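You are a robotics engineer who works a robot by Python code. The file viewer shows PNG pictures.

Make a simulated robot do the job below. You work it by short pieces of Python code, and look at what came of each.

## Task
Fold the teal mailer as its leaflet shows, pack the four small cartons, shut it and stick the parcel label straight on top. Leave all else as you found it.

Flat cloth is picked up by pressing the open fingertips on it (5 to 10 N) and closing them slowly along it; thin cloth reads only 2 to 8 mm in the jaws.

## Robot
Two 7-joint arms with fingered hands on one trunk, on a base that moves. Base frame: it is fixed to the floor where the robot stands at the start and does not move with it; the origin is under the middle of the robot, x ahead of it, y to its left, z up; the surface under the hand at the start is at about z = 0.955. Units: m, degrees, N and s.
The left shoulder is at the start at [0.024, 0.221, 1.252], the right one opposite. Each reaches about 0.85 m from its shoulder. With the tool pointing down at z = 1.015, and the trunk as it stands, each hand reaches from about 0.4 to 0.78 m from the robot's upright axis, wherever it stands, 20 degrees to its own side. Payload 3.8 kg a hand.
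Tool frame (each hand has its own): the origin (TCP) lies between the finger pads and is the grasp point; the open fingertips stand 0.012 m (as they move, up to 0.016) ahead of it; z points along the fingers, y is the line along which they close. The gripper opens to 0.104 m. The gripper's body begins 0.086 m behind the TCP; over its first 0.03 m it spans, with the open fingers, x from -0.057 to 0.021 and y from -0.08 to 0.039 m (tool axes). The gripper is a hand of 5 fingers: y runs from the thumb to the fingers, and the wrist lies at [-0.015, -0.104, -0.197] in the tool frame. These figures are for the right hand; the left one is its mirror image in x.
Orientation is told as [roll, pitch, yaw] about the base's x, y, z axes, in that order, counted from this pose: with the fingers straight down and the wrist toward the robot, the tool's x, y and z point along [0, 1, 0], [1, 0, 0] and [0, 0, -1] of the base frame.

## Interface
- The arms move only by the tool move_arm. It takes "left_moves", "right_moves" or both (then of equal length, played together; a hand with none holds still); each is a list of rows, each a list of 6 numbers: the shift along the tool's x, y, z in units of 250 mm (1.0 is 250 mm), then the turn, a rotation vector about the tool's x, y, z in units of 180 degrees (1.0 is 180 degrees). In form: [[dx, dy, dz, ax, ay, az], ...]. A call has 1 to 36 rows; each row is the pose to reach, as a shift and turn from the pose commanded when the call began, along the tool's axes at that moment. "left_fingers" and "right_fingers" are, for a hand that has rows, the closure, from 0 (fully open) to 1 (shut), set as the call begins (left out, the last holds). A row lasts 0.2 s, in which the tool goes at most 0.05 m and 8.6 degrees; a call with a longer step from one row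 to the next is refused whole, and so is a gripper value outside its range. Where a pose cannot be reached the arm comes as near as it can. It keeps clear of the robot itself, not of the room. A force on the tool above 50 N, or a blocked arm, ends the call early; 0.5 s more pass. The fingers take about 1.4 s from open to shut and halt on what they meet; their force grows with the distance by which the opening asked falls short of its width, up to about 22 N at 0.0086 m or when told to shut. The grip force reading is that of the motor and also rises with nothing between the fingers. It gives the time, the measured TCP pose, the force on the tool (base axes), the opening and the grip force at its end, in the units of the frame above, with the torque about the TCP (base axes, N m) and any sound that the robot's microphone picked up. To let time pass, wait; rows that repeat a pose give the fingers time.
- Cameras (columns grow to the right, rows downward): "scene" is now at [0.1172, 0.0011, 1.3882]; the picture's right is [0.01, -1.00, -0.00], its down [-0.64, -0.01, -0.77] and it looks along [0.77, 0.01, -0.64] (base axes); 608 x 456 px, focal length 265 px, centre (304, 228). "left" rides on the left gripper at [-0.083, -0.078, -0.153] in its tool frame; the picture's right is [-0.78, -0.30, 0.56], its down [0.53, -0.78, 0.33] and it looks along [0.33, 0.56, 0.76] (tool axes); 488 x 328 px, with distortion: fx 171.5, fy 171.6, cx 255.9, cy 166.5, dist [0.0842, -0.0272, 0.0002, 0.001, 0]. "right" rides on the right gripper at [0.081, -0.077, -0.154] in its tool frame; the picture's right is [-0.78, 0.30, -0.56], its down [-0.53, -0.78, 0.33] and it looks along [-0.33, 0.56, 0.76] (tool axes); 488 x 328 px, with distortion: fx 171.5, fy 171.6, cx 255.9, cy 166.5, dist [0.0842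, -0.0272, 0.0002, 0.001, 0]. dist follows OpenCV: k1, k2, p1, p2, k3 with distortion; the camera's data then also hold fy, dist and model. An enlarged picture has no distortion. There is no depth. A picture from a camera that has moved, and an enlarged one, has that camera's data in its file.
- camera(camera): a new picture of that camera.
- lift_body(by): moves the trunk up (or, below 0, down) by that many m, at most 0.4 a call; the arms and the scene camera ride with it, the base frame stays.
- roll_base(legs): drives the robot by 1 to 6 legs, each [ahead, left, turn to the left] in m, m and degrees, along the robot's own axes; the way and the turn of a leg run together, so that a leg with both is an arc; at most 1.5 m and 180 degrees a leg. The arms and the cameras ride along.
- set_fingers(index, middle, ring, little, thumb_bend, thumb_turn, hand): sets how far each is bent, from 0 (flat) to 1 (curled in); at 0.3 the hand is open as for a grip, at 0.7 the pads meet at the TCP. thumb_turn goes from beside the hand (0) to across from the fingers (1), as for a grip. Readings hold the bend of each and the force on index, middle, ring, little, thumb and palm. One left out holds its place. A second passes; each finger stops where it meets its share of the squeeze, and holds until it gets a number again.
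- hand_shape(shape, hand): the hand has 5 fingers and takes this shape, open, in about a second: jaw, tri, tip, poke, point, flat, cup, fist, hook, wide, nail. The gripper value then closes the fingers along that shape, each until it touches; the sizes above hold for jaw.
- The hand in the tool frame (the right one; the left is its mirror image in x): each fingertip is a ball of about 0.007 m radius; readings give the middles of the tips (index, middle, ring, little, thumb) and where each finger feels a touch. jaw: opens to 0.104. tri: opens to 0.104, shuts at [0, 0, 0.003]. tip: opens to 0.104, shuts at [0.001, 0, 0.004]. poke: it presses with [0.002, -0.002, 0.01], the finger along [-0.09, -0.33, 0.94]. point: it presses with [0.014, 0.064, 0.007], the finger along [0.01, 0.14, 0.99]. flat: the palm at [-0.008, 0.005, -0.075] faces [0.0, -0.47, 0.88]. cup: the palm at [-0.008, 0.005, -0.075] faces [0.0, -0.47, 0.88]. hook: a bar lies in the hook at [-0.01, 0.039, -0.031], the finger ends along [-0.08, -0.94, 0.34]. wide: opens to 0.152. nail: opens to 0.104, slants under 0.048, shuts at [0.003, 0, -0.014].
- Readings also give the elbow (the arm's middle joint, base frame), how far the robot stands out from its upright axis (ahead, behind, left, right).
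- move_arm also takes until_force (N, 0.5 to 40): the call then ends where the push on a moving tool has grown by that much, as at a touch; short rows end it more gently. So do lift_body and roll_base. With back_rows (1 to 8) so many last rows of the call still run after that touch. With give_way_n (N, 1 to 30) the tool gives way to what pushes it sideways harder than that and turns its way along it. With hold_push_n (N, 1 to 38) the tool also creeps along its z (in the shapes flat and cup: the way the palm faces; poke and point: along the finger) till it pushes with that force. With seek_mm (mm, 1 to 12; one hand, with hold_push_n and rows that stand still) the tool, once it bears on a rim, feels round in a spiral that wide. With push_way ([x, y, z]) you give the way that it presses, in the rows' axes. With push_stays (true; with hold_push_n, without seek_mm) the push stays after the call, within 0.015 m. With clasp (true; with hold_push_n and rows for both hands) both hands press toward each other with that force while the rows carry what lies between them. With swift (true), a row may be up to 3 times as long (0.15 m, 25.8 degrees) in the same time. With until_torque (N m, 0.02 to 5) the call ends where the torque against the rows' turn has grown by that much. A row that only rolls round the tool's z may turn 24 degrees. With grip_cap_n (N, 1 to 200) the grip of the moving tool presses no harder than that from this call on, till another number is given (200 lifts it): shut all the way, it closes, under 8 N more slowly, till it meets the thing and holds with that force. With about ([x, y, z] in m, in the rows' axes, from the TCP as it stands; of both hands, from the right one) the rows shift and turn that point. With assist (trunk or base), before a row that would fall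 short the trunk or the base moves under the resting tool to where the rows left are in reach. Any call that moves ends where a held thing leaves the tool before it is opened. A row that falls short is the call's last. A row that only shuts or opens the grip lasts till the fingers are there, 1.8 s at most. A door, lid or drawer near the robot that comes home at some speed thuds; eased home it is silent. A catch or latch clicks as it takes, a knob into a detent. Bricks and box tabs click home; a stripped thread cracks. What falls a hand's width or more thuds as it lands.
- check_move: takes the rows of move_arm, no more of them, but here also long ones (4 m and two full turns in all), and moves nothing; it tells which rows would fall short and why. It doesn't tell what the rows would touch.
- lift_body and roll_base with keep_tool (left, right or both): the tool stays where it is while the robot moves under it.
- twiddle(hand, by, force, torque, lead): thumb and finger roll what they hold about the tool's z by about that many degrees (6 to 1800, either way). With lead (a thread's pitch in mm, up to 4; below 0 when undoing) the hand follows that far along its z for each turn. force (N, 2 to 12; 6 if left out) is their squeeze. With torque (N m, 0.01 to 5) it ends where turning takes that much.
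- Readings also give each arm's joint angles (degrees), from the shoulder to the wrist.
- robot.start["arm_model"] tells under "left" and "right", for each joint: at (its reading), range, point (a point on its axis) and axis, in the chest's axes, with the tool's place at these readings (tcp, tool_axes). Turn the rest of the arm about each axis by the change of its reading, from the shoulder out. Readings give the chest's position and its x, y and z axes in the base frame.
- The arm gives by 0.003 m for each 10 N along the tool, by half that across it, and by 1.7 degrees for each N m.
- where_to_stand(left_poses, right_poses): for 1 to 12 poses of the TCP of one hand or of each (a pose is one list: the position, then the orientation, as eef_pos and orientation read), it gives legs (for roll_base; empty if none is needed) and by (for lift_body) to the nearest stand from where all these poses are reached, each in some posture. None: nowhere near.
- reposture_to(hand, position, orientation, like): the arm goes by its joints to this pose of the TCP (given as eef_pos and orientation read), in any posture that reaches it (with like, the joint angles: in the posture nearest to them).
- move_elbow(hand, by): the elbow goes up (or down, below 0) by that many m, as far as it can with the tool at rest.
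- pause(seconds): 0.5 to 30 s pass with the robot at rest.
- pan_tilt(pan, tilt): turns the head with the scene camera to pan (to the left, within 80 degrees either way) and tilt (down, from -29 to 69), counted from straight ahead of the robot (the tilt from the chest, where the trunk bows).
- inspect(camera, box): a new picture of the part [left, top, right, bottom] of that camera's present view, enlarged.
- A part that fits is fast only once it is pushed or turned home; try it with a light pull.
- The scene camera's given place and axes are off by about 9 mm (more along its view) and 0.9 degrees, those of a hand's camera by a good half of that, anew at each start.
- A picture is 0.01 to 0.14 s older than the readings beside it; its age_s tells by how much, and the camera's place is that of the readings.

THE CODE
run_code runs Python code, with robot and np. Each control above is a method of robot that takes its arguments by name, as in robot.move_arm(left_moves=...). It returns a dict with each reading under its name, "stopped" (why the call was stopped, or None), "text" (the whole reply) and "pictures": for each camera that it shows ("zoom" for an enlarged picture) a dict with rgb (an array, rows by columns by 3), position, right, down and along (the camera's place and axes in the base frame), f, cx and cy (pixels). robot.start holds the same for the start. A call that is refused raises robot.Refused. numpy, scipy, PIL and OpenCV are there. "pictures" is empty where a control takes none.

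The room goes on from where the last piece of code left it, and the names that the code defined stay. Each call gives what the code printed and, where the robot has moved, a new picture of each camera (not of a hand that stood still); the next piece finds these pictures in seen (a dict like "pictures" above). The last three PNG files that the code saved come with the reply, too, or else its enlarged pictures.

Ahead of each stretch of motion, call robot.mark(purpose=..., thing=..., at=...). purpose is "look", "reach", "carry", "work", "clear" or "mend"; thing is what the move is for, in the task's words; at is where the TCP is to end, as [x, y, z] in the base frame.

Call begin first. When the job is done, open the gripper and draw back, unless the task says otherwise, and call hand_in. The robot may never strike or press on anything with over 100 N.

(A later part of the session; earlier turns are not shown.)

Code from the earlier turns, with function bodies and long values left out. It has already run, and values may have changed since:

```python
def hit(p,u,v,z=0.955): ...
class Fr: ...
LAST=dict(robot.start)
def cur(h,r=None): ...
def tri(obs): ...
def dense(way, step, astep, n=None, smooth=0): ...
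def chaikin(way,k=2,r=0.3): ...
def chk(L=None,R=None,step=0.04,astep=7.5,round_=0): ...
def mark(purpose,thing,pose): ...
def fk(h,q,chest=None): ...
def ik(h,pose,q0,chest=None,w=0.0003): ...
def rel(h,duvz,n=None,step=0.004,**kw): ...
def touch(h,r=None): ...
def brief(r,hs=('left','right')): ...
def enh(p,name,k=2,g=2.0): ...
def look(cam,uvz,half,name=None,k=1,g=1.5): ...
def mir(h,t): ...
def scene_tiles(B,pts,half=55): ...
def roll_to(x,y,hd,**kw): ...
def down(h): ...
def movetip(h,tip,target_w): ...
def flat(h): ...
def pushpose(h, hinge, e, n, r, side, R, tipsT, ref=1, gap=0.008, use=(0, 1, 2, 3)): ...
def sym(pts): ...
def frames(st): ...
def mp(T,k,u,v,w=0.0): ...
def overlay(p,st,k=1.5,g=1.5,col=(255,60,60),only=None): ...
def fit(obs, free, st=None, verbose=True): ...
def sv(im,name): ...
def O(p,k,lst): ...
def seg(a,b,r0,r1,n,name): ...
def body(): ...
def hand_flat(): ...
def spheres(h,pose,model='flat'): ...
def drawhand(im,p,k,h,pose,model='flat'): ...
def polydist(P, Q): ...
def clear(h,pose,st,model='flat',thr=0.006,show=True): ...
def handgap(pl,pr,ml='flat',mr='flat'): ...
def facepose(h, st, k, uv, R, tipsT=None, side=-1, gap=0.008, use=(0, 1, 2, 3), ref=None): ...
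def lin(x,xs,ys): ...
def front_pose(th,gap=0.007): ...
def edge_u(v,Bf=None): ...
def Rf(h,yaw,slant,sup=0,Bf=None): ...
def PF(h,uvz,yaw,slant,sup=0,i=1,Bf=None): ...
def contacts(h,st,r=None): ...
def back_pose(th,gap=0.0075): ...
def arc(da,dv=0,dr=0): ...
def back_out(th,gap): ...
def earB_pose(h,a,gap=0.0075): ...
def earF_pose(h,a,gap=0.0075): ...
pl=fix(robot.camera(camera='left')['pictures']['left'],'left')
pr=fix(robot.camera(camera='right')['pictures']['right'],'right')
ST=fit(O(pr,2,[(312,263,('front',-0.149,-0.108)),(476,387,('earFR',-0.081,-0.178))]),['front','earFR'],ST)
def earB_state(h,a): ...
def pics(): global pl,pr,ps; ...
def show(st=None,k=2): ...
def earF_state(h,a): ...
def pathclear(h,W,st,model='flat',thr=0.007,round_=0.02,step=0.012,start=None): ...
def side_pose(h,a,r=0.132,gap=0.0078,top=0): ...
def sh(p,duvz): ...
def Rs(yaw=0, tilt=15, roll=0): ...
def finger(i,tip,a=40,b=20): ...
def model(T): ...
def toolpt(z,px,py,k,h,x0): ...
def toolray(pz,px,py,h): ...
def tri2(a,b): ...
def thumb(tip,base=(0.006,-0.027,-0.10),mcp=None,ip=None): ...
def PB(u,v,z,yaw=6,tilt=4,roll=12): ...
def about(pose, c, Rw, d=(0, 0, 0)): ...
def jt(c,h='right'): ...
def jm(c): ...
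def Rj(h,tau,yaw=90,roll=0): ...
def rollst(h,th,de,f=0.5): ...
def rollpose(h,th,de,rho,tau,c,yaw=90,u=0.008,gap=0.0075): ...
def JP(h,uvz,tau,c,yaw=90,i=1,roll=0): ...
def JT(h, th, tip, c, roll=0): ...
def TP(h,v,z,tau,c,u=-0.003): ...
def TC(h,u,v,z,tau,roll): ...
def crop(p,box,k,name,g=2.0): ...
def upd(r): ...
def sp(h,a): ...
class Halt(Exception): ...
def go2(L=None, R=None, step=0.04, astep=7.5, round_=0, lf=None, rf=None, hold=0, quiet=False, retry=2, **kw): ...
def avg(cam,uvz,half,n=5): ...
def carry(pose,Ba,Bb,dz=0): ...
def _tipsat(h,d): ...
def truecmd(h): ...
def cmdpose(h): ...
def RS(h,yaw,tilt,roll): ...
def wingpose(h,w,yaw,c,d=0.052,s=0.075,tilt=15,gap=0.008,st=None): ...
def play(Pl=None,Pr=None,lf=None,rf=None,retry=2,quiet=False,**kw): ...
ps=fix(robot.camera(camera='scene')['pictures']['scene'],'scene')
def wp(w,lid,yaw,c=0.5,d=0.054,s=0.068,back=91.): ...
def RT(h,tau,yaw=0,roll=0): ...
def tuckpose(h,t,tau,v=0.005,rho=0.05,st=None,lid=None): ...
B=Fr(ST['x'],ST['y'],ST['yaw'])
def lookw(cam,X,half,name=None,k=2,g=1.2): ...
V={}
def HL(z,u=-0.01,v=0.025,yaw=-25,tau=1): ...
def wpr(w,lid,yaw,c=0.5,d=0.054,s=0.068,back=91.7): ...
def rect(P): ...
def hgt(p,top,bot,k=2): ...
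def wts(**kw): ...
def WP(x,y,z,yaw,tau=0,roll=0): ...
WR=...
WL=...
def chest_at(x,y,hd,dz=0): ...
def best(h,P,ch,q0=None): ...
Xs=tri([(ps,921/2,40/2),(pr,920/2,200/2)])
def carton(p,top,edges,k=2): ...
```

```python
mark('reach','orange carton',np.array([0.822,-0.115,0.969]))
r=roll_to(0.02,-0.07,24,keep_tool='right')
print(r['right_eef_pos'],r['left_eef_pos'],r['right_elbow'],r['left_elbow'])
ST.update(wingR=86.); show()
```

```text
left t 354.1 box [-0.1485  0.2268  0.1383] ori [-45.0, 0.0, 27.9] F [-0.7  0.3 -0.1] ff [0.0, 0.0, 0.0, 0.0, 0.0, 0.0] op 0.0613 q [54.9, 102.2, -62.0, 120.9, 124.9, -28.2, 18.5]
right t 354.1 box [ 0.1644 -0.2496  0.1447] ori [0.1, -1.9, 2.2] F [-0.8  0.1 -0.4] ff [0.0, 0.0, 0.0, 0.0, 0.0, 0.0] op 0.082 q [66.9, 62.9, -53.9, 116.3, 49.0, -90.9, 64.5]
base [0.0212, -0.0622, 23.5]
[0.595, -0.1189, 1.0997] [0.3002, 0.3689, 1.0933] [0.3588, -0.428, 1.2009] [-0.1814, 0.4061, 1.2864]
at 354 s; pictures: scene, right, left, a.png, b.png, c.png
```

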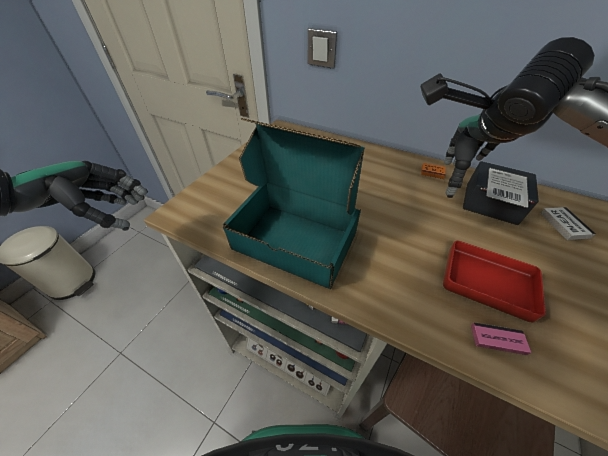

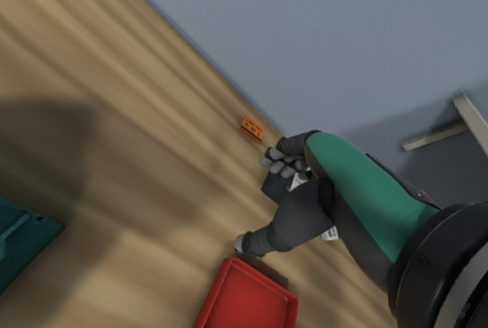

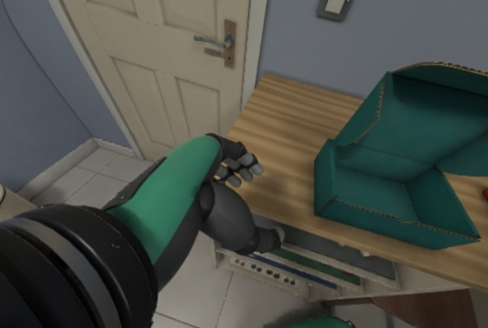

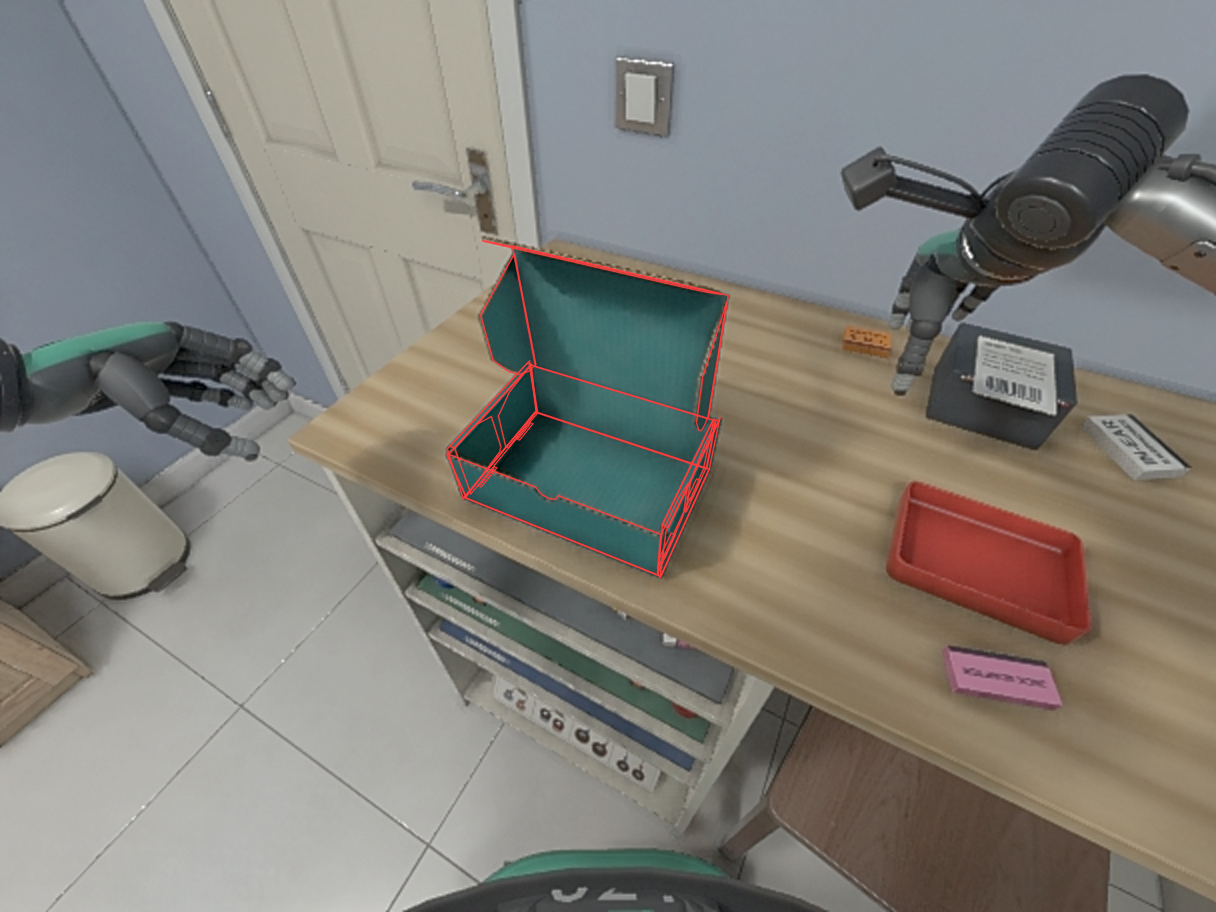

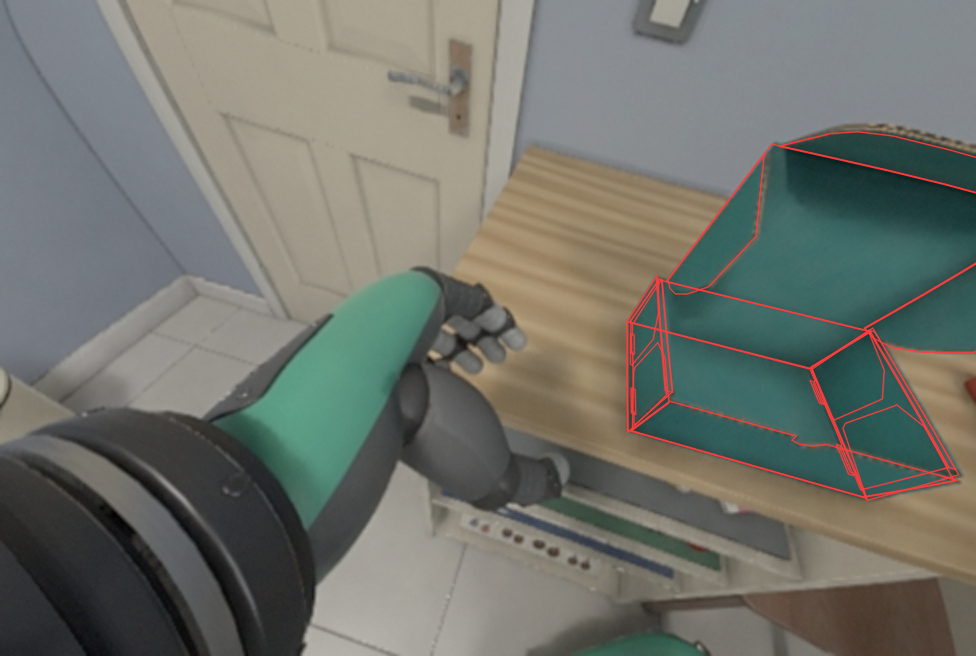

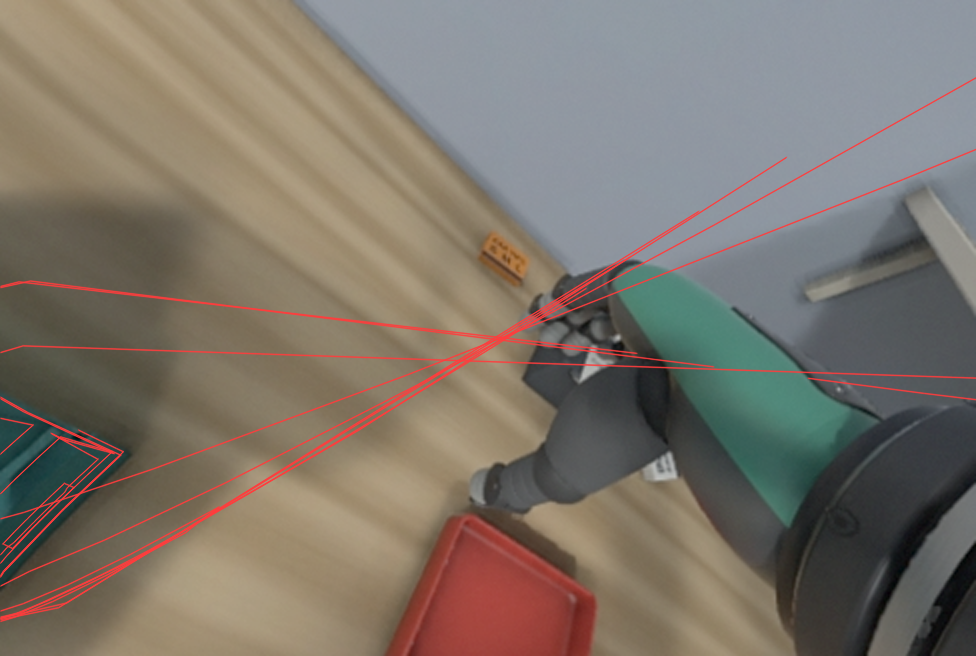

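```python
h='right'
G=WP(0.822,-0.111,0.9685,2.7,1)
W=[WP(0.78,-0.111,1.06,2.7,1),WP(0.822,-0.111,1.0,2.7,1)]
chk(R=W+[G],round_=0.25)
mark('reach','orange carton',G)
r=go2(R=W,step=0.035,round_=0.3,rf=0.35,grip_cap_n=8)
print(r['right_eef_pos'],r['right_elbow'])
z=lookw('right',(0.822,-0.115,0.965),70,'a.png')
V['or3']=z
V['wh2']=lookw('scene',(0.72,-0.33,0.99),55,'b.png')
```

```text
8 rows: every row is in reach
right fingertips at the last pose, as now bent (base frame): [[0.869, -0.103, 0.967], [0.87, -0.12, 0.967], [0.873, -0.136, 0.971], [0.873, -0.152, 0.986], [0.773, -0.113, 0.966]]
right t 356.9 box [ 0.3925 -0.2333  0.0464] ori [-0.2, -0.9, 2.8] F [-1.1 -0.5  0.4] ff [0.0, 0.0, 0.0, 0.0, 0.1, 0.1] op 0.0672 q [76.0, 28.2, -57.9, 37.4, 44.2, -58.5, 29.7]
[0.8236, -0.1111, 1.0014] [0.4136, -0.2611, 1.1959]
at 357 s; pictures: scene, right, a.png, b.png
```

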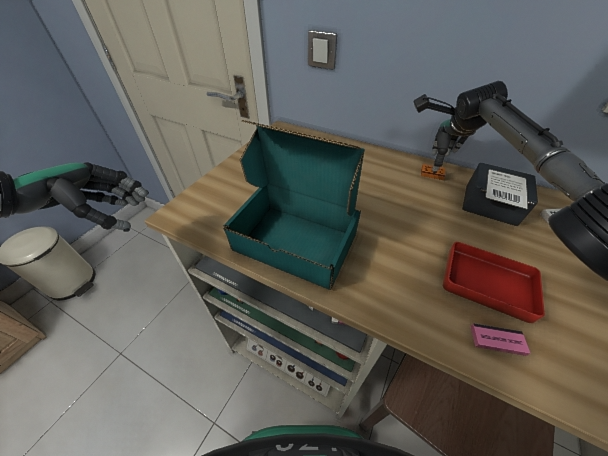

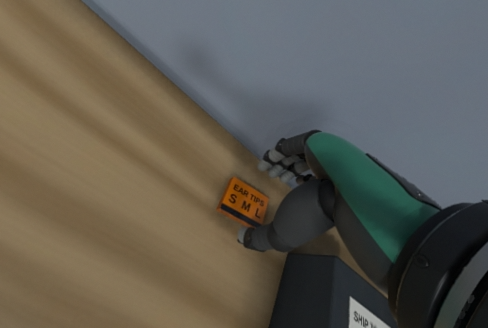

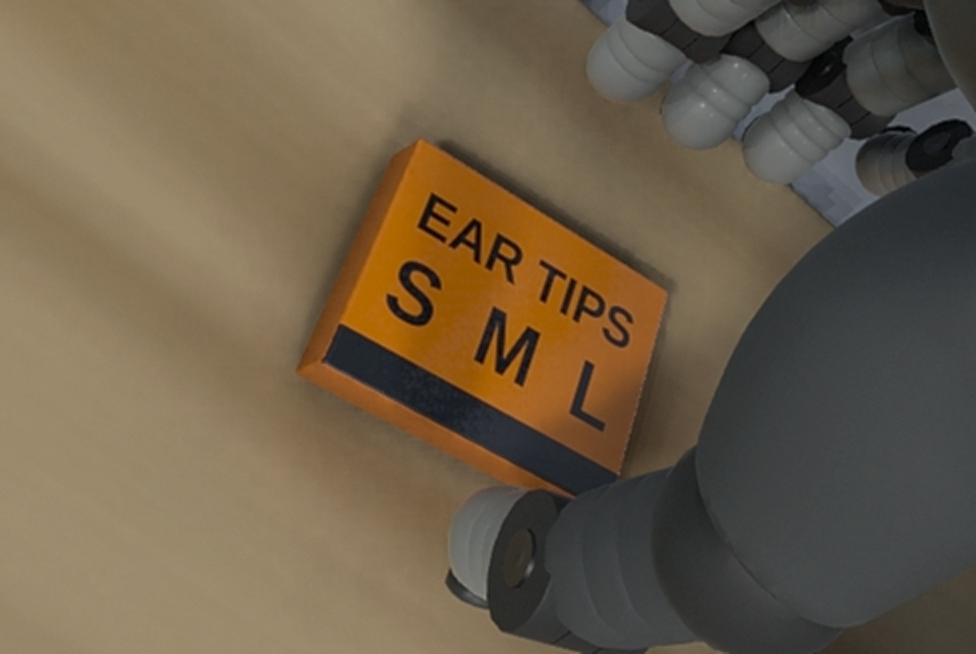

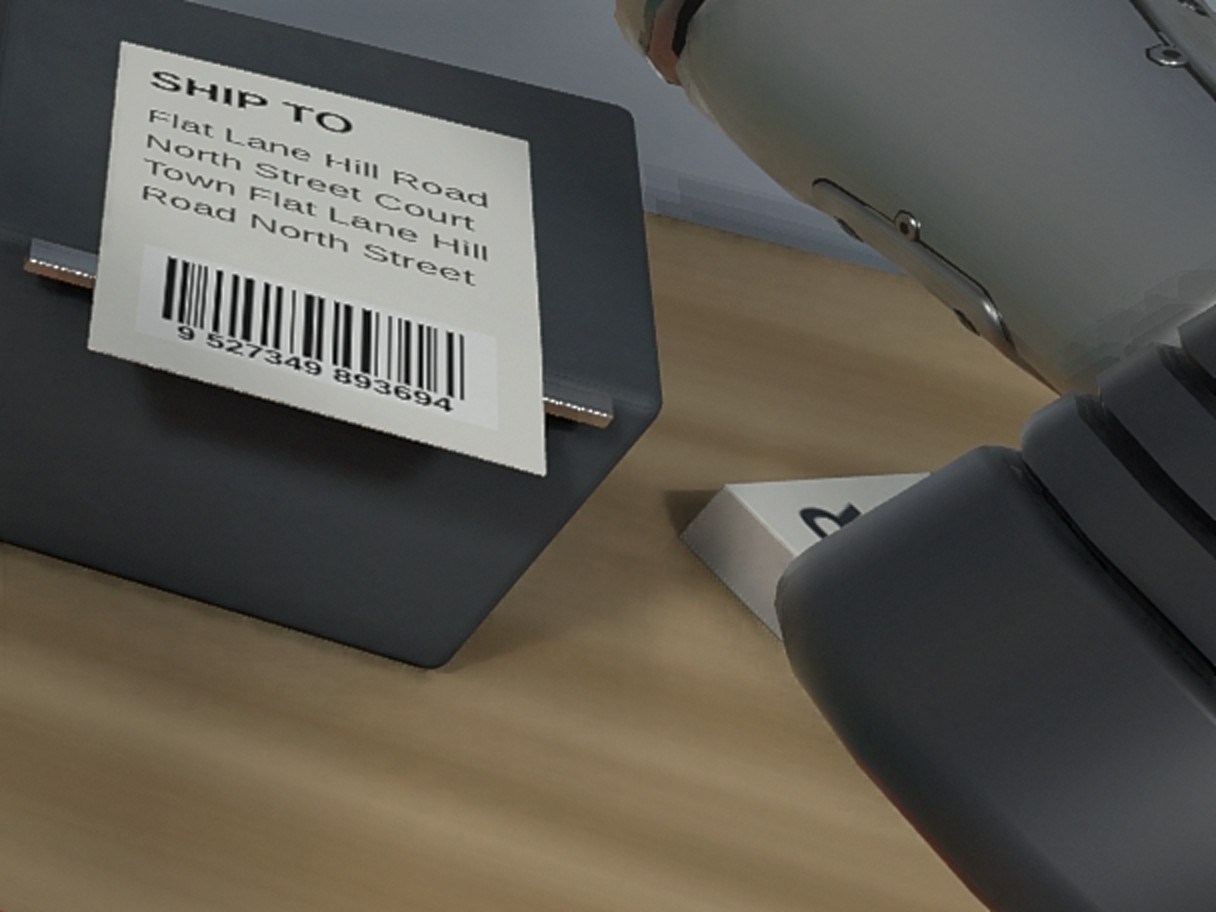

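```python
z=V['or3']
Pq=[hit(z,x/2,y/2,0.9665) for x,y in ((421,140),(669,292),(325,360))]; print(np.round(Pq,4)); c=(Pq[1]+Pq[2])/2; print('centre',c, hgt(z,(325,360),(298,371)))
LAB={}
for n,a,b in (('FL',(308,443),(88,349)),('FR',(643,436),(545,475)),('BR',(457,202),(527,142)),('BL',(155,206),(121,41))):
    LAB[n]=tri([(V['wh1'],a[0]/2,a[1]/2),(V['wh2'],b[0]/2,b[1]/2)]); print(n,LAB[n])
if np.linalg.norm(c[:2]-[0.822,-0.115])<0.008:
    G=WP(c[0]*0.6+0.822*0.4,c[1]*0.6-0.115*0.4+0.004,0.9685,2.7,1)
    r=go2(R=[sh(G,(0,0,0.008))],step=0.012,quiet=True)
    r=go2(R=[sh(G,(0,0,-0.004))],step=0.003,until_force=2.0)
    print(r['right_eef_pos'])
    r=upd(robot.move_arm(right_moves=[[0]*6]*3,right_fingers=1.0,grip_cap_n=8)); brief(r,['right']); print(r['right_fingertips'])
    z=lookw('right',(0.822,-0.115,0.965),70,'a.png')
```

```text
[[ 0.8467 -0.0873  0.9665]
 [ 0.8504 -0.1472  0.9665]
 [ 0.803  -0.0896  0.9665]]
centre [ 0.8267 -0.1184  0.9665] 0.011087384689917323
FL (array([ 0.6602, -0.2138,  1.0276]), [0.0003, 0.0003])
FR (array([ 0.6523, -0.2895,  1.0286]), [0.0003, 0.0003])
BR (array([ 0.7652, -0.2993,  1.0297]), [0.0003, 0.0003])
BL (array([ 0.7732, -0.2237,  1.0292]), [0.0002, 0.0002])
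STOPPED: stopped in row 4 (right hand): the force on the tool changed by as much as was asked; the commanded pose now lies on the row's line, as far along as t
right t 359.8 box [ 0.3917 -0.2348  0.0117] ori [-0.2, -0.8, 2.3] F [-0.5 -0.   1. ] ff [0.1, 0.0, 0.1, 0.1, 0.8, 0.0] op 0.0671 q [74.2, 26.0, -57.6, 32.8, 43.5, -54.5, 29.3]
   touch [None, None, None, None, [0.0038, -0.0475, 0.011]]
[0.8227, -0.1126, 0.9667]
right t 361.7 box [ 0.3914 -0.2347  0.0121] ori [-0.3, -0.9, 2.3] F [ 0.3 -0.3  1.3] ff [4.4, 2.3, 1.1, 0.1, 8.1, 0.0] op 0.0387 q [74.1, 26.2, -57.7, 33.3, 43.4, -54.6, 29.6]
   touch [[0.0056, 0.0196, 0.0042], [-0.0113, 0.0205, 0.0033], [-0.0266, 0.0189, 0.0013], None, [0.0007, -0.0256, 0.0027]]
[[0.0061, 0.0241, 0.0045], [-0.0116, 0.0252, 0.0038], [-0.027, 0.025, 0.0007], [-0.0419, 0.0216, -0.0118], [0.0007, -0.0302, 0.0023]]
at 362 s; pictures: scene, right, a.png
```

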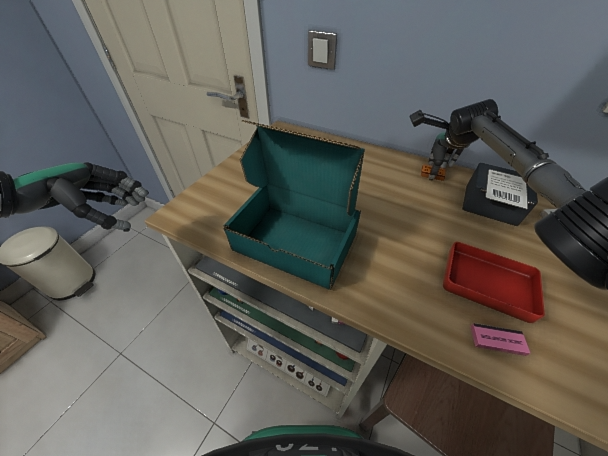

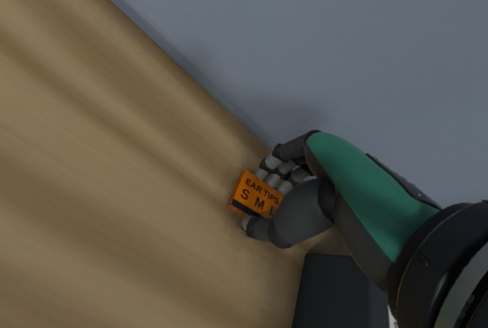

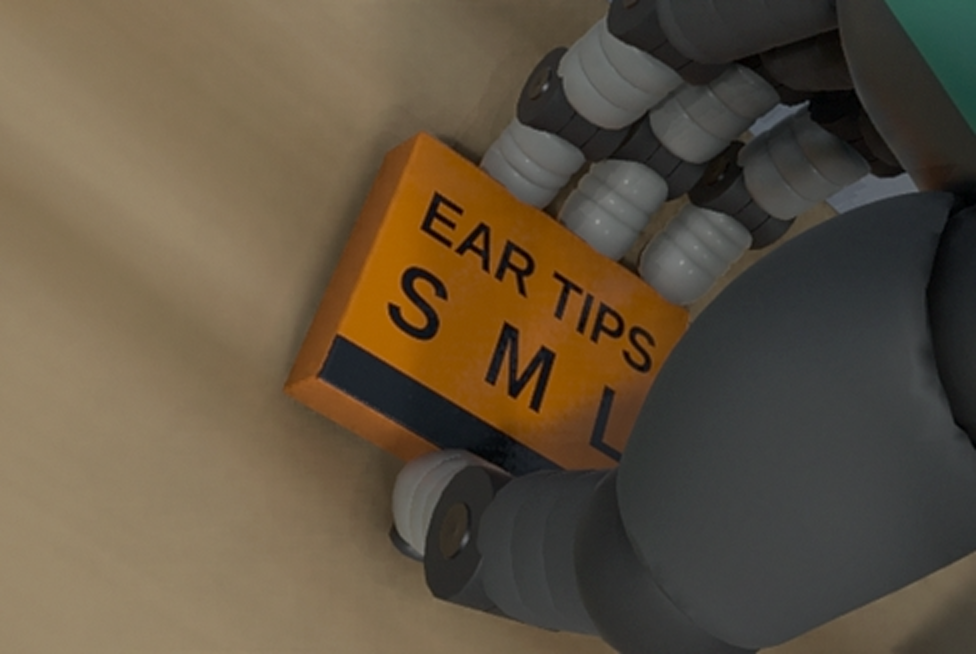

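```python
def BP(u,v,z,yaw=0,tau=1): return (B.w((u,v,z)),RT('right',tau,yaw))
def into(v,z,u=0.003):
    return [BP(-0.035,-0.185,0.112,5),BP(-0.068,-0.115,0.112,5),BP(-0.055,min(v,-0.03)+0.005,0.11,3),BP(u-0.006,v,0.092),BP(u,v,0.06),BP(u,v,z+0.01)]
p0=cur(h)
W=[sh(p0,(-0.003,0,0.035)),WP(0.74,-0.10,1.04,3,1),WP(0.55,-0.09,1.065,3,1)]+into(-0.034,0.0135)
W[6]=BP(-0.006,-0.034,0.095)
mG=model(np.array(LAST['right_fingertips']))
pathclear(h,W,ST,mG,thr=0.012,round_=0.25,start=p0)
chk(R=W,round_=0.25)
```

```text
0 [ 0.39  -0.235  0.024] {'table/index': 12}
44 [-0.061 -0.12   0.112] {'wingR/index': 11}
45 [-0.063 -0.108  0.112] {'wingR/middle': 4}
46 [-0.063 -0.096  0.111] {'wingR/middle': 0}
47 [-0.063 -0.084  0.111] {'wingR/ring': 7, 'wingR/middle': 6}
48 [-0.062 -0.072  0.111] {'wingR/ring': 6}
55 [-0.01  -0.033  0.091] {'wingR/palm': 11, 'wingR/little': 12}
56 [-0.003 -0.034  0.082] {'lid/middle': 9, 'wingR/palm': 10, 'wingR/little': 11}
57 [ 0.    -0.034  0.071] {'lid/middle': 7, 'wingR/palm': 10, 'wingR/little': 11}
58 [ 0.002 -0.034  0.059] {'lid/middle': 6, 'wingR/palm': 10, 'wingR/little': 11}
59 [ 0.003 -0.034  0.047] {'back/middle': 9, 'lid/middle': 6, 'wingR/palm': 10, 'wingR/little': 11}
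60 [ 0.003 -0.034  0.035] {'back/middle': 7, 'lid/middle': 7, 'wingR/palm': 10, 'wingR/little': 11}
61 [ 0.003 -0.034  0.023] {'base/index': 10, 'base/thumb': 10, 'base/middle': 10, 'back/middle': 7, 'lid/middle': 12, 'wingR/palm': 10, 'wingR/little': 11, 'table/index': 11}
19 rows: every row is in reach
right fingertips at the last pose, as now bent (base frame): [[0.467, 0.106, 0.975], [0.466, 0.089, 0.975], [0.465, 0.073, 0.979], [0.462, 0.058, 0.991], [0.411, 0.103, 0.975]]
at 362 s; pictures: scene
```

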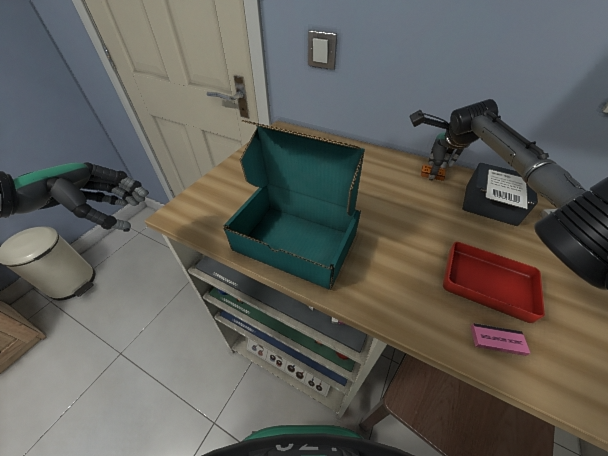

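```python
def into(v,z,u=-0.003):
    return [BP(-0.045,-0.19,0.112,5),BP(-0.085,-0.115,0.112,5),BP(-0.072,max(min(v,-0.02),-0.035),0.11,3),BP(u-0.008,v,0.095),BP(u,v,0.06),BP(u,v,z+0.007)]
W=[sh(p0,(-0.003,0,0.035)),WP(0.74,-0.10,1.04,3,1),WP(0.55,-0.09,1.065,3,1)]+into(-0.034,0.0135)
pathclear(h,W,ST,mG,thr=0.009,round_=0.25,start=p0)
res=chk(R=W,round_=0.25)
if 'every row is in reach' in res['text']:
    mark('carry','orange carton',BP(-0.003,-0.034,0.0135))
    r=go2(R=W[:1],step=0.01,retry=0)
    if r['right_opening']>0.03:
        r=go2(R=W[1:],step=0.03,round_=0.25,retry=0)
        r=go2(R=[BP(-0.003,-0.034,0.009)],step=0.003,until_force=1.5,retry=0)
    show()
```

```text
63 [-0.003 -0.034  0.02 ] {'base/index': 7, 'base/thumb': 7, 'base/middle': 7, 'table/index': 8}
19 rows: every row is in reach
right fingertips at the last pose, as now bent (base frame): [[0.461, 0.107, 0.972], [0.46, 0.09, 0.972], [0.459, 0.074, 0.976], [0.456, 0.059, 0.988], [0.406, 0.103, 0.972]]
right t 362.9 box [ 0.3863 -0.2354  0.0464] ori [-0.2, -0.9, 2.3] F [ 0.1  0.5 -0.6] ff [4.3, 2.3, 1.0, 0.1, 7.7, 0.0] op 0.0382 q [74.9, 29.7, -56.8, 41.0, 42.9, -60.2, 31.4]
   touch [[0.0067, 0.0198, 0.0035], [-0.0107, 0.0195, 0.0043], [-0.0266, 0.0185, 0.0022], None, [-0.0003, -0.0246, 0.0025]]
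right t 369.0 box [-0.0024 -0.0345  0.022 ] ori [0.0, -1.0, -2.2] F [ 0.2  0.5 -0.7] ff [4.3, 2.8, 0.3, 0.0, 7.2, 0.0] op 0.0369 q [92.5, 20.7, -104.3, 108.2, 51.1, -93.1, 116.8]
   touch [[0.0067, 0.02, 0.004], [-0.0113, 0.0192, 0.0041], [-0.026, 0.0198, 0.0055], None, [0.0002, -0.0257, 0.0024]]
STOPPED: stopped in row 3 (right hand): the force on the tool changed by as much as was asked; the commanded pose now lies on the row's line, as far along as t
right t 370.1 box [-0.0033 -0.0351  0.0193] ori [0.0, -1.0, -2.2] F [-0.4  0.9  0.6] ff [4.4, 2.7, 1.2, 0.0, 7.7, 0.1] op 0.0375 q [92.3, 20.7, -104.3, 108.0, 50.8, -93.0, 116.7]
   touch [[0.006, 0.0196, 0.0046], [-0.0103, 0.0202, 0.0036], [-0.0277, 0.0189, 0.0049], None, [0.0005, -0.0252, 0.0031]]
at 370 s; pictures: scene, right, a.png, b.png, c.png
```

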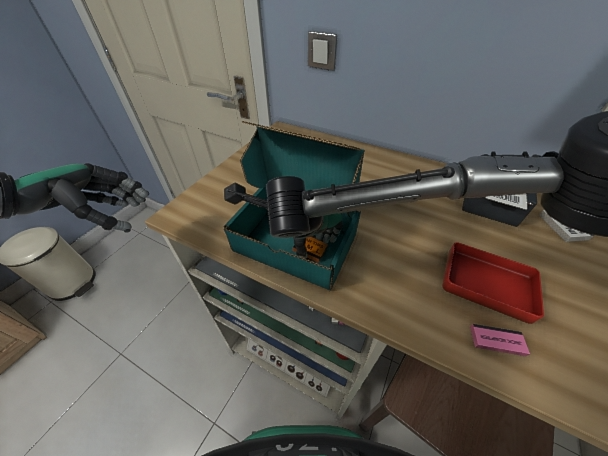

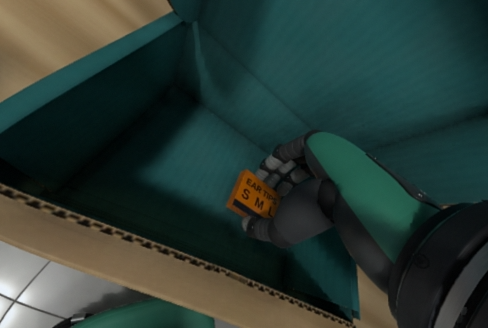

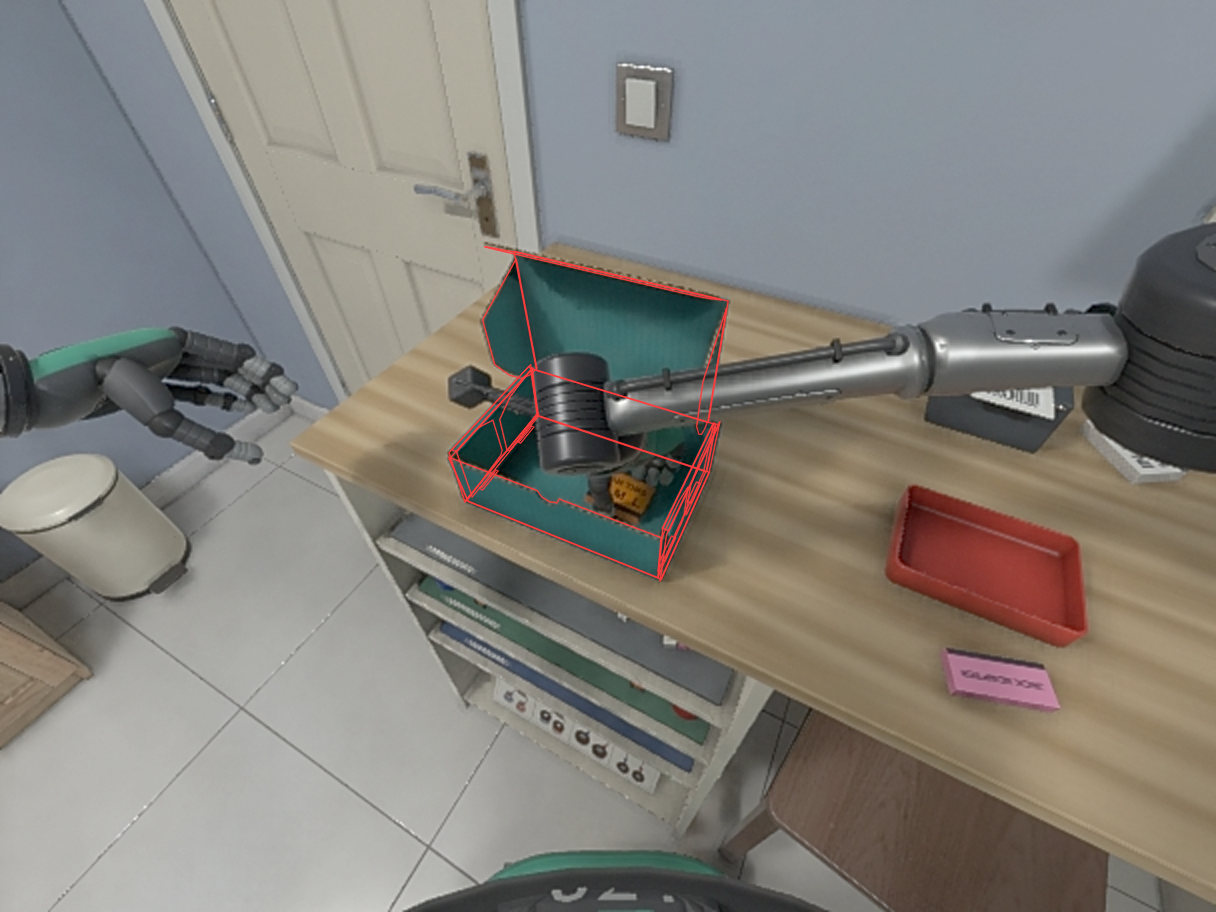

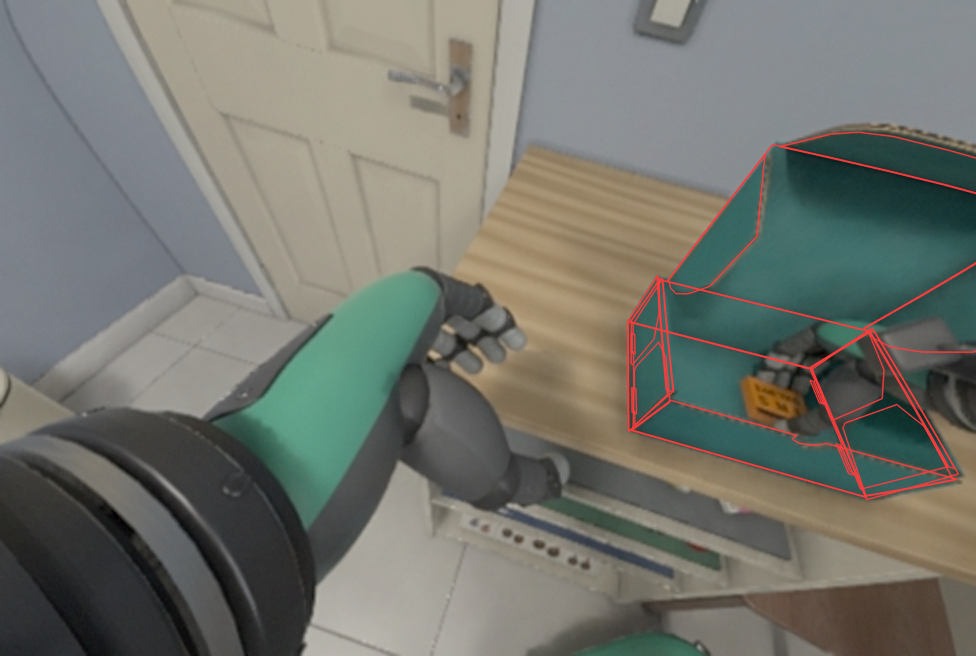

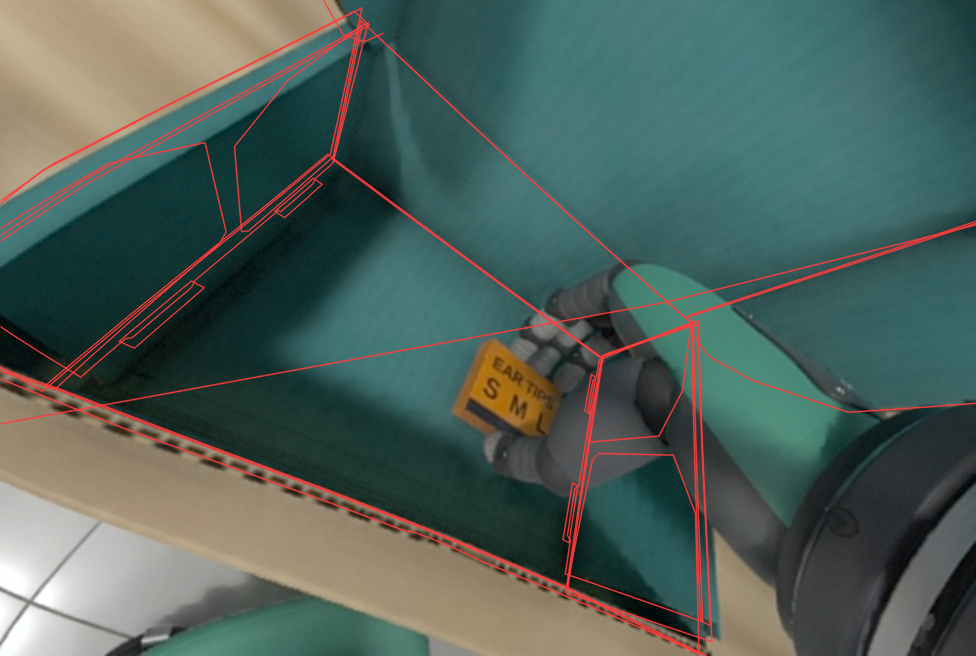

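```python
r=go2(R=[BP(-0.003,-0.034,0.013)],step=0.004,retry=0)
OBS={'disp':(Fr(0.742,-0.259,-5.7),(0.056,0.059),(0,0.073)),'label':(Fr(0.713,-0.2566,-5.5),(0.057,0.038),(0.072,0.076)),'tray':(Fr(0.49,-0.232,-5),(0.056,0.08),(0,0.031)),
     'shelf':(Fr(0.755,-0.622,-5),(0.102,0.30),(0.288,0.6)),'wall':(Fr(1.0,-0.1,-5.4),(0.1,2),(-1,2)),'bracket':(Fr(0.83,-0.385,-5),(0.05,0.012),(0.2,0.3))}
def obsgap(h,pose,m,skip=()):
    C,rr,N=spheres(h,pose,m); sx=-1 if h=='left' else 1
    C=np.r_[C,[pose[0]+pose[1]@np.array([-0.015*sx,-0.104,-0.197])]]; rr=np.r_[rr,0.06]; N=N+['WR']; out={}
    for k,(F_,hs,zz) in OBS.items():
        if k in skip: continue
        Q=F_.l(C); d=np.linalg.norm(np.c_[np.maximum(abs(Q[:,0])-hs[0],0),np.maximum(abs(Q[:,1])-hs[1],0),np.maximum(np.maximum(zz[0]-Q[:,2],Q[:,2]-zz[1]),0)],axis=1)-rr
        i=int(d.argmin()); out[k]=(float(d[i]),N[i])
    return out
def pathobs(h,W,m,start=None,round_=0.25,skip=()):
    w=[start or cur(h)]+list(W); w=chaikin(w,2,round_) if round_ else w; P=dense(w,0.012,5,dense(w,0.012,5)); best={}
    for i,p in enumerate(P):
        for k,v in obsgap(h,p,m,skip).items():
            if k not in best or v[0]<best[k][0]: best[k]=(round(v[0],3),v[1],i,p[0].round(3).tolist())
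    print(len(P),{k:v for k,v in best.items() if v[0]<0.05})
def outof(v,u=-0.003): return [BP(u,v,0.06),BP(u-0.008,v,0.095),BP(-0.072,max(min(v,-0.02),-0.035),0.11,3),BP(-0.085,-0.115,0.112,5),BP(-0.04,-0.19,0.112,5)]
yw=-62.3; ax=np.array([np.cos(np.radians(yw+90)),np.sin(np.radians(yw+90)),0])
Gw=WP(0.7235,-0.4085,0.9685,yw,1); Gw=(Gw[0]+0.005*ax,Gw[1])
Ww=outof(-0.034)+[WP(0.53,-0.17,1.06,-10,1),WP(0.58,-0.38,1.04,-45,1),(Gw[0]-0.08*ax+[0,0,0.035],Gw[1]),(Gw[0]-0.012*ax+[0,0,0.016],Gw[1])]
pathclear(h,Ww,ST,jm(0.48),thr=0.007,round_=0.25); pathobs(h,Ww+[Gw],jm(0.28)); print(obsgap(h,Gw,jm(0.28)))
chk(R=Ww+[Gw],round_=0.25)
```

```text
right t 370.7 box [-0.0025 -0.034   0.0173] ori [-0.1, -1.4, -2.2] F [0.2 0.2 5.3] ff [4.1, 2.5, 4.5, 0.0, 8.2, 0.0] op 0.0374 q [91.8, 20.3, -104.6, 107.5, 50.3, -92.9, 116.8]
   touch [[0.0058, 0.0201, 0.0047], [-0.0105, 0.019, 0.0032], [-0.0267, 0.0185, 0.0021], None, [0.0001, -0.025, 0.0037]]
2 [-0.003 -0.034  0.05 ] {'lid/middle': 7}
73 {'disp': (0.043, 'thumb', 72, [0.728, -0.406, 0.968]), 'tray': (0.044, 'thumb', 55, [0.582, -0.359, 1.038]), 'shelf': (0.01, 'WR', 70, [0.713, -0.414, 0.984])}
{'disp': (0.04274933006837536, 'thumb'), 'label': (0.06421185014904468, 'cuff'), 'tray': (0.15753838890751654, 'WR'), 'shelf': (0.020647752789295953, 'WR'), 'wall': (0.09770784770725575, 'cam'), 'bracket': (0.060583974300683685, 'cam')}
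22 rows: every row is in reach
right fingertips at the last pose, as now bent (base frame): [[0.745, -0.426, 0.965], [0.729, -0.434, 0.966], [0.714, -0.439, 0.97], [0.7, -0.445, 0.981], [0.714, -0.38, 0.965]]
at 371 s; pictures: scene, right
```

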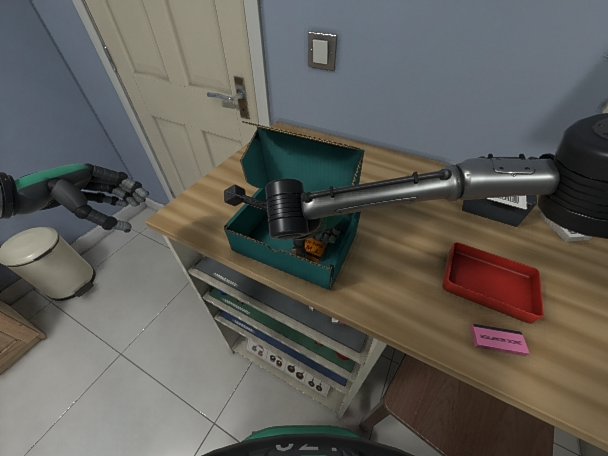

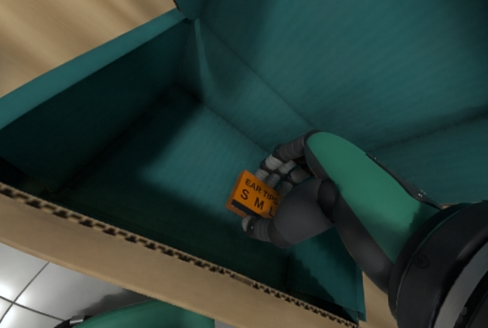

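```python
Gw=WP(0.7235,-0.4085,0.9685,yw,1,7); Gw=(Gw[0]+0.005*ax,Gw[1])
Ww=outof(-0.034)+[WP(0.53,-0.17,1.06,-10,1,2),WP(0.58,-0.38,1.04,-45,1,6),(Gw[0]-0.085*ax+[0,0,0.035],Gw[1]),(Gw[0]-0.012*ax+[0,0,0.018],Gw[1])]
pathobs(h,Ww+[Gw],jm(0.28))
mark('clear','orange carton',Ww[0])
r=go2(R=[BP(-0.003,-0.034,0.018)],rf=0.48,hold=1,quiet=True)
r=go2(R=Ww[:5],step=0.03,round_=0.25,quiet=True)
mark('reach','white carton',Gw)
r=go2(R=Ww[5:],step=0.035,round_=0.25,rf=0.25)
print(r['right_eef_pos'],r['right_elbow'])
z=lookw('right',(0.7235,-0.4085,0.97),85,'a.png'); V['wh3']=z
z2=lookw('left',(0.44,0.11,0.96),50,'b.png')
```

```text
73 {'disp': (0.043, 'thumb', 72, [0.728, -0.406, 0.968]), 'tray': (0.043, 'thumb', 54, [0.578, -0.351, 1.04]), 'shelf': (0.022, 'WR', 70, [0.713, -0.414, 0.985])}
right t 378.1 box [ 0.2983 -0.5395  0.0302] ori [6.6, -0.9, -62.5] F [-0.   0.7  0.3] ff [0.0, 0.1, 0.0, 0.1, 0.0, 0.1] op 0.0797 q [102.6, 71.2, -117.1, 77.5, 57.0, -72.2, 104.7]
[0.7179, -0.4136, 0.9852] [0.3436, -0.4559, 1.2675]
at 378 s; pictures: scene, right, a.png, b.png
```

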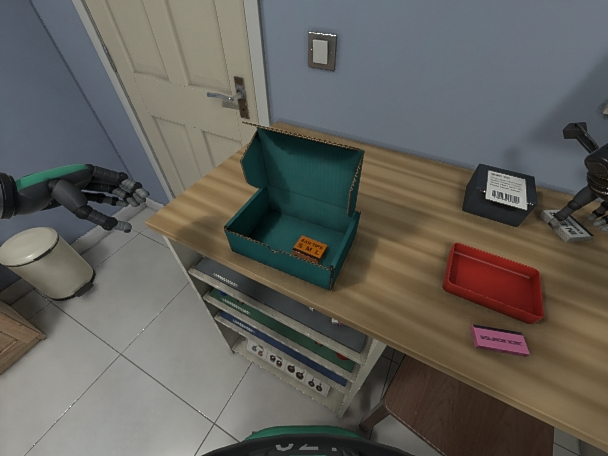

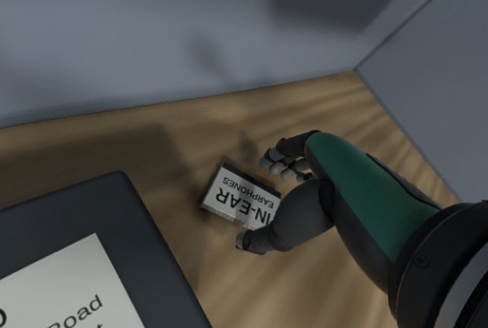

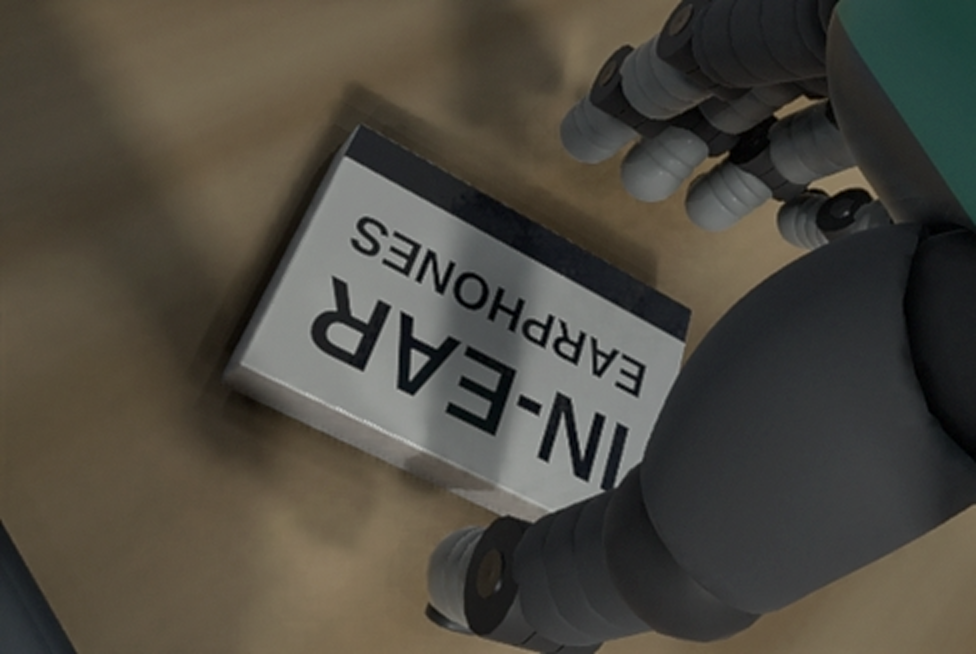

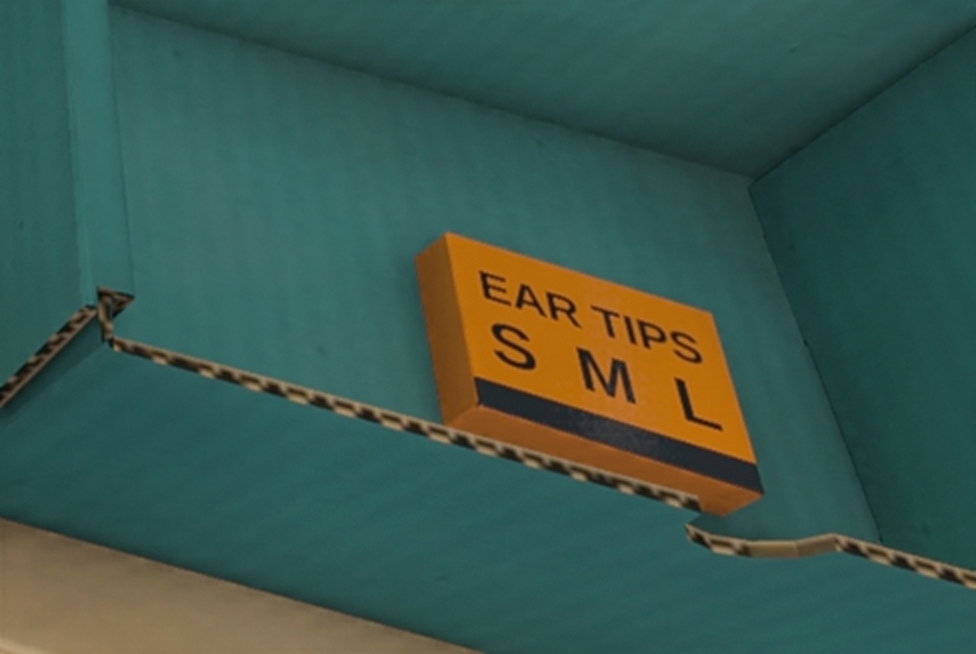

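```python
print('orange in box',[B.l(hit(z2,x/2,y/2,0.9685)).round(3)[:2].tolist() for x,y in ((448,232),(711,311),(763,495),(480,405))])
z=V['wh3']; Pq=[hit(z,x/2,y/2,0.971) for x,y in ((361,125),(692,311),(241,364))]; c=(Pq[1]+Pq[2])/2; print(np.round(Pq,4),'centre',c, np.degrees(np.arctan2(*(Pq[0]-Pq[1])[1::-1]))-90)
cc=0.7*c[:2]+0.3*np.array([0.7224,-0.4072])
Gw=WP(cc[0],cc[1],0.9685,yw,1,7); Gw=(Gw[0]+0.005*ax,Gw[1])
print(obsgap(h,Gw,jm(0.3))['shelf'])
if np.linalg.norm(c[:2]-[0.7224,-0.4072])<0.01:
    r=go2(R=[sh(Gw,(0,0,0.006)),sh(Gw,(0,0,0.0005))],step=0.006)
    r=upd(robot.move_arm(right_moves=[[0]*6]*3,right_fingers=1.0,grip_cap_n=8)); brief(r,['right']); print(r['right_fingertips'])
    z=lookw('right',(0.7235,-0.4085,0.97),85,'a.png')
```

```text
orange in box [[0.017, -0.013], [0.015, -0.073], [-0.031, -0.07], [-0.027, -0.01]]
[[ 0.7726 -0.4135  0.971 ]
 [ 0.6983 -0.4524  0.971 ]
 [ 0.7472 -0.3657  0.971 ]] centre [ 0.7227 -0.409   0.971 ] -62.391597440666956
(0.029816949302657172, 'WR')
right t 379.3 box [ 0.3082 -0.5305  0.0145] ori [7.2, -1.0, -62.4] F [ 0.9 -0.3 -1.1] ff [0.0, 0.0, 0.1, 0.0, 0.1, 0.0] op 0.0797 q [99.8, 68.3, -117.0, 74.5, 57.3, -69.8, 106.5]
right t 381.4 box [ 0.3081 -0.5305  0.0141] ori [7.2, -1.0, -62.4] F [-0.6  0.4 -0.4] ff [3.9, 1.4, 1.5, 0.0, 6.7, 0.0] op 0.0502 q [99.7, 68.3, -117.0, 74.5, 57.3, -69.8, 106.5]
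   touch [[0.0065, 0.0256, 0.004], [-0.0102, 0.0237, 0.0026], [-0.0267, 0.0243, -0.0001], None, [0.0006, -0.0299, 0.003]]
[[0.006, 0.0297, 0.0041], [-0.011, 0.0302, 0.0035], [-0.0284, 0.0287, 0.0003], [-0.0421, 0.0429, -0.0131], [0.0013, -0.0353, 0.003]]
at 381 s; pictures: scene, right, a.png
```

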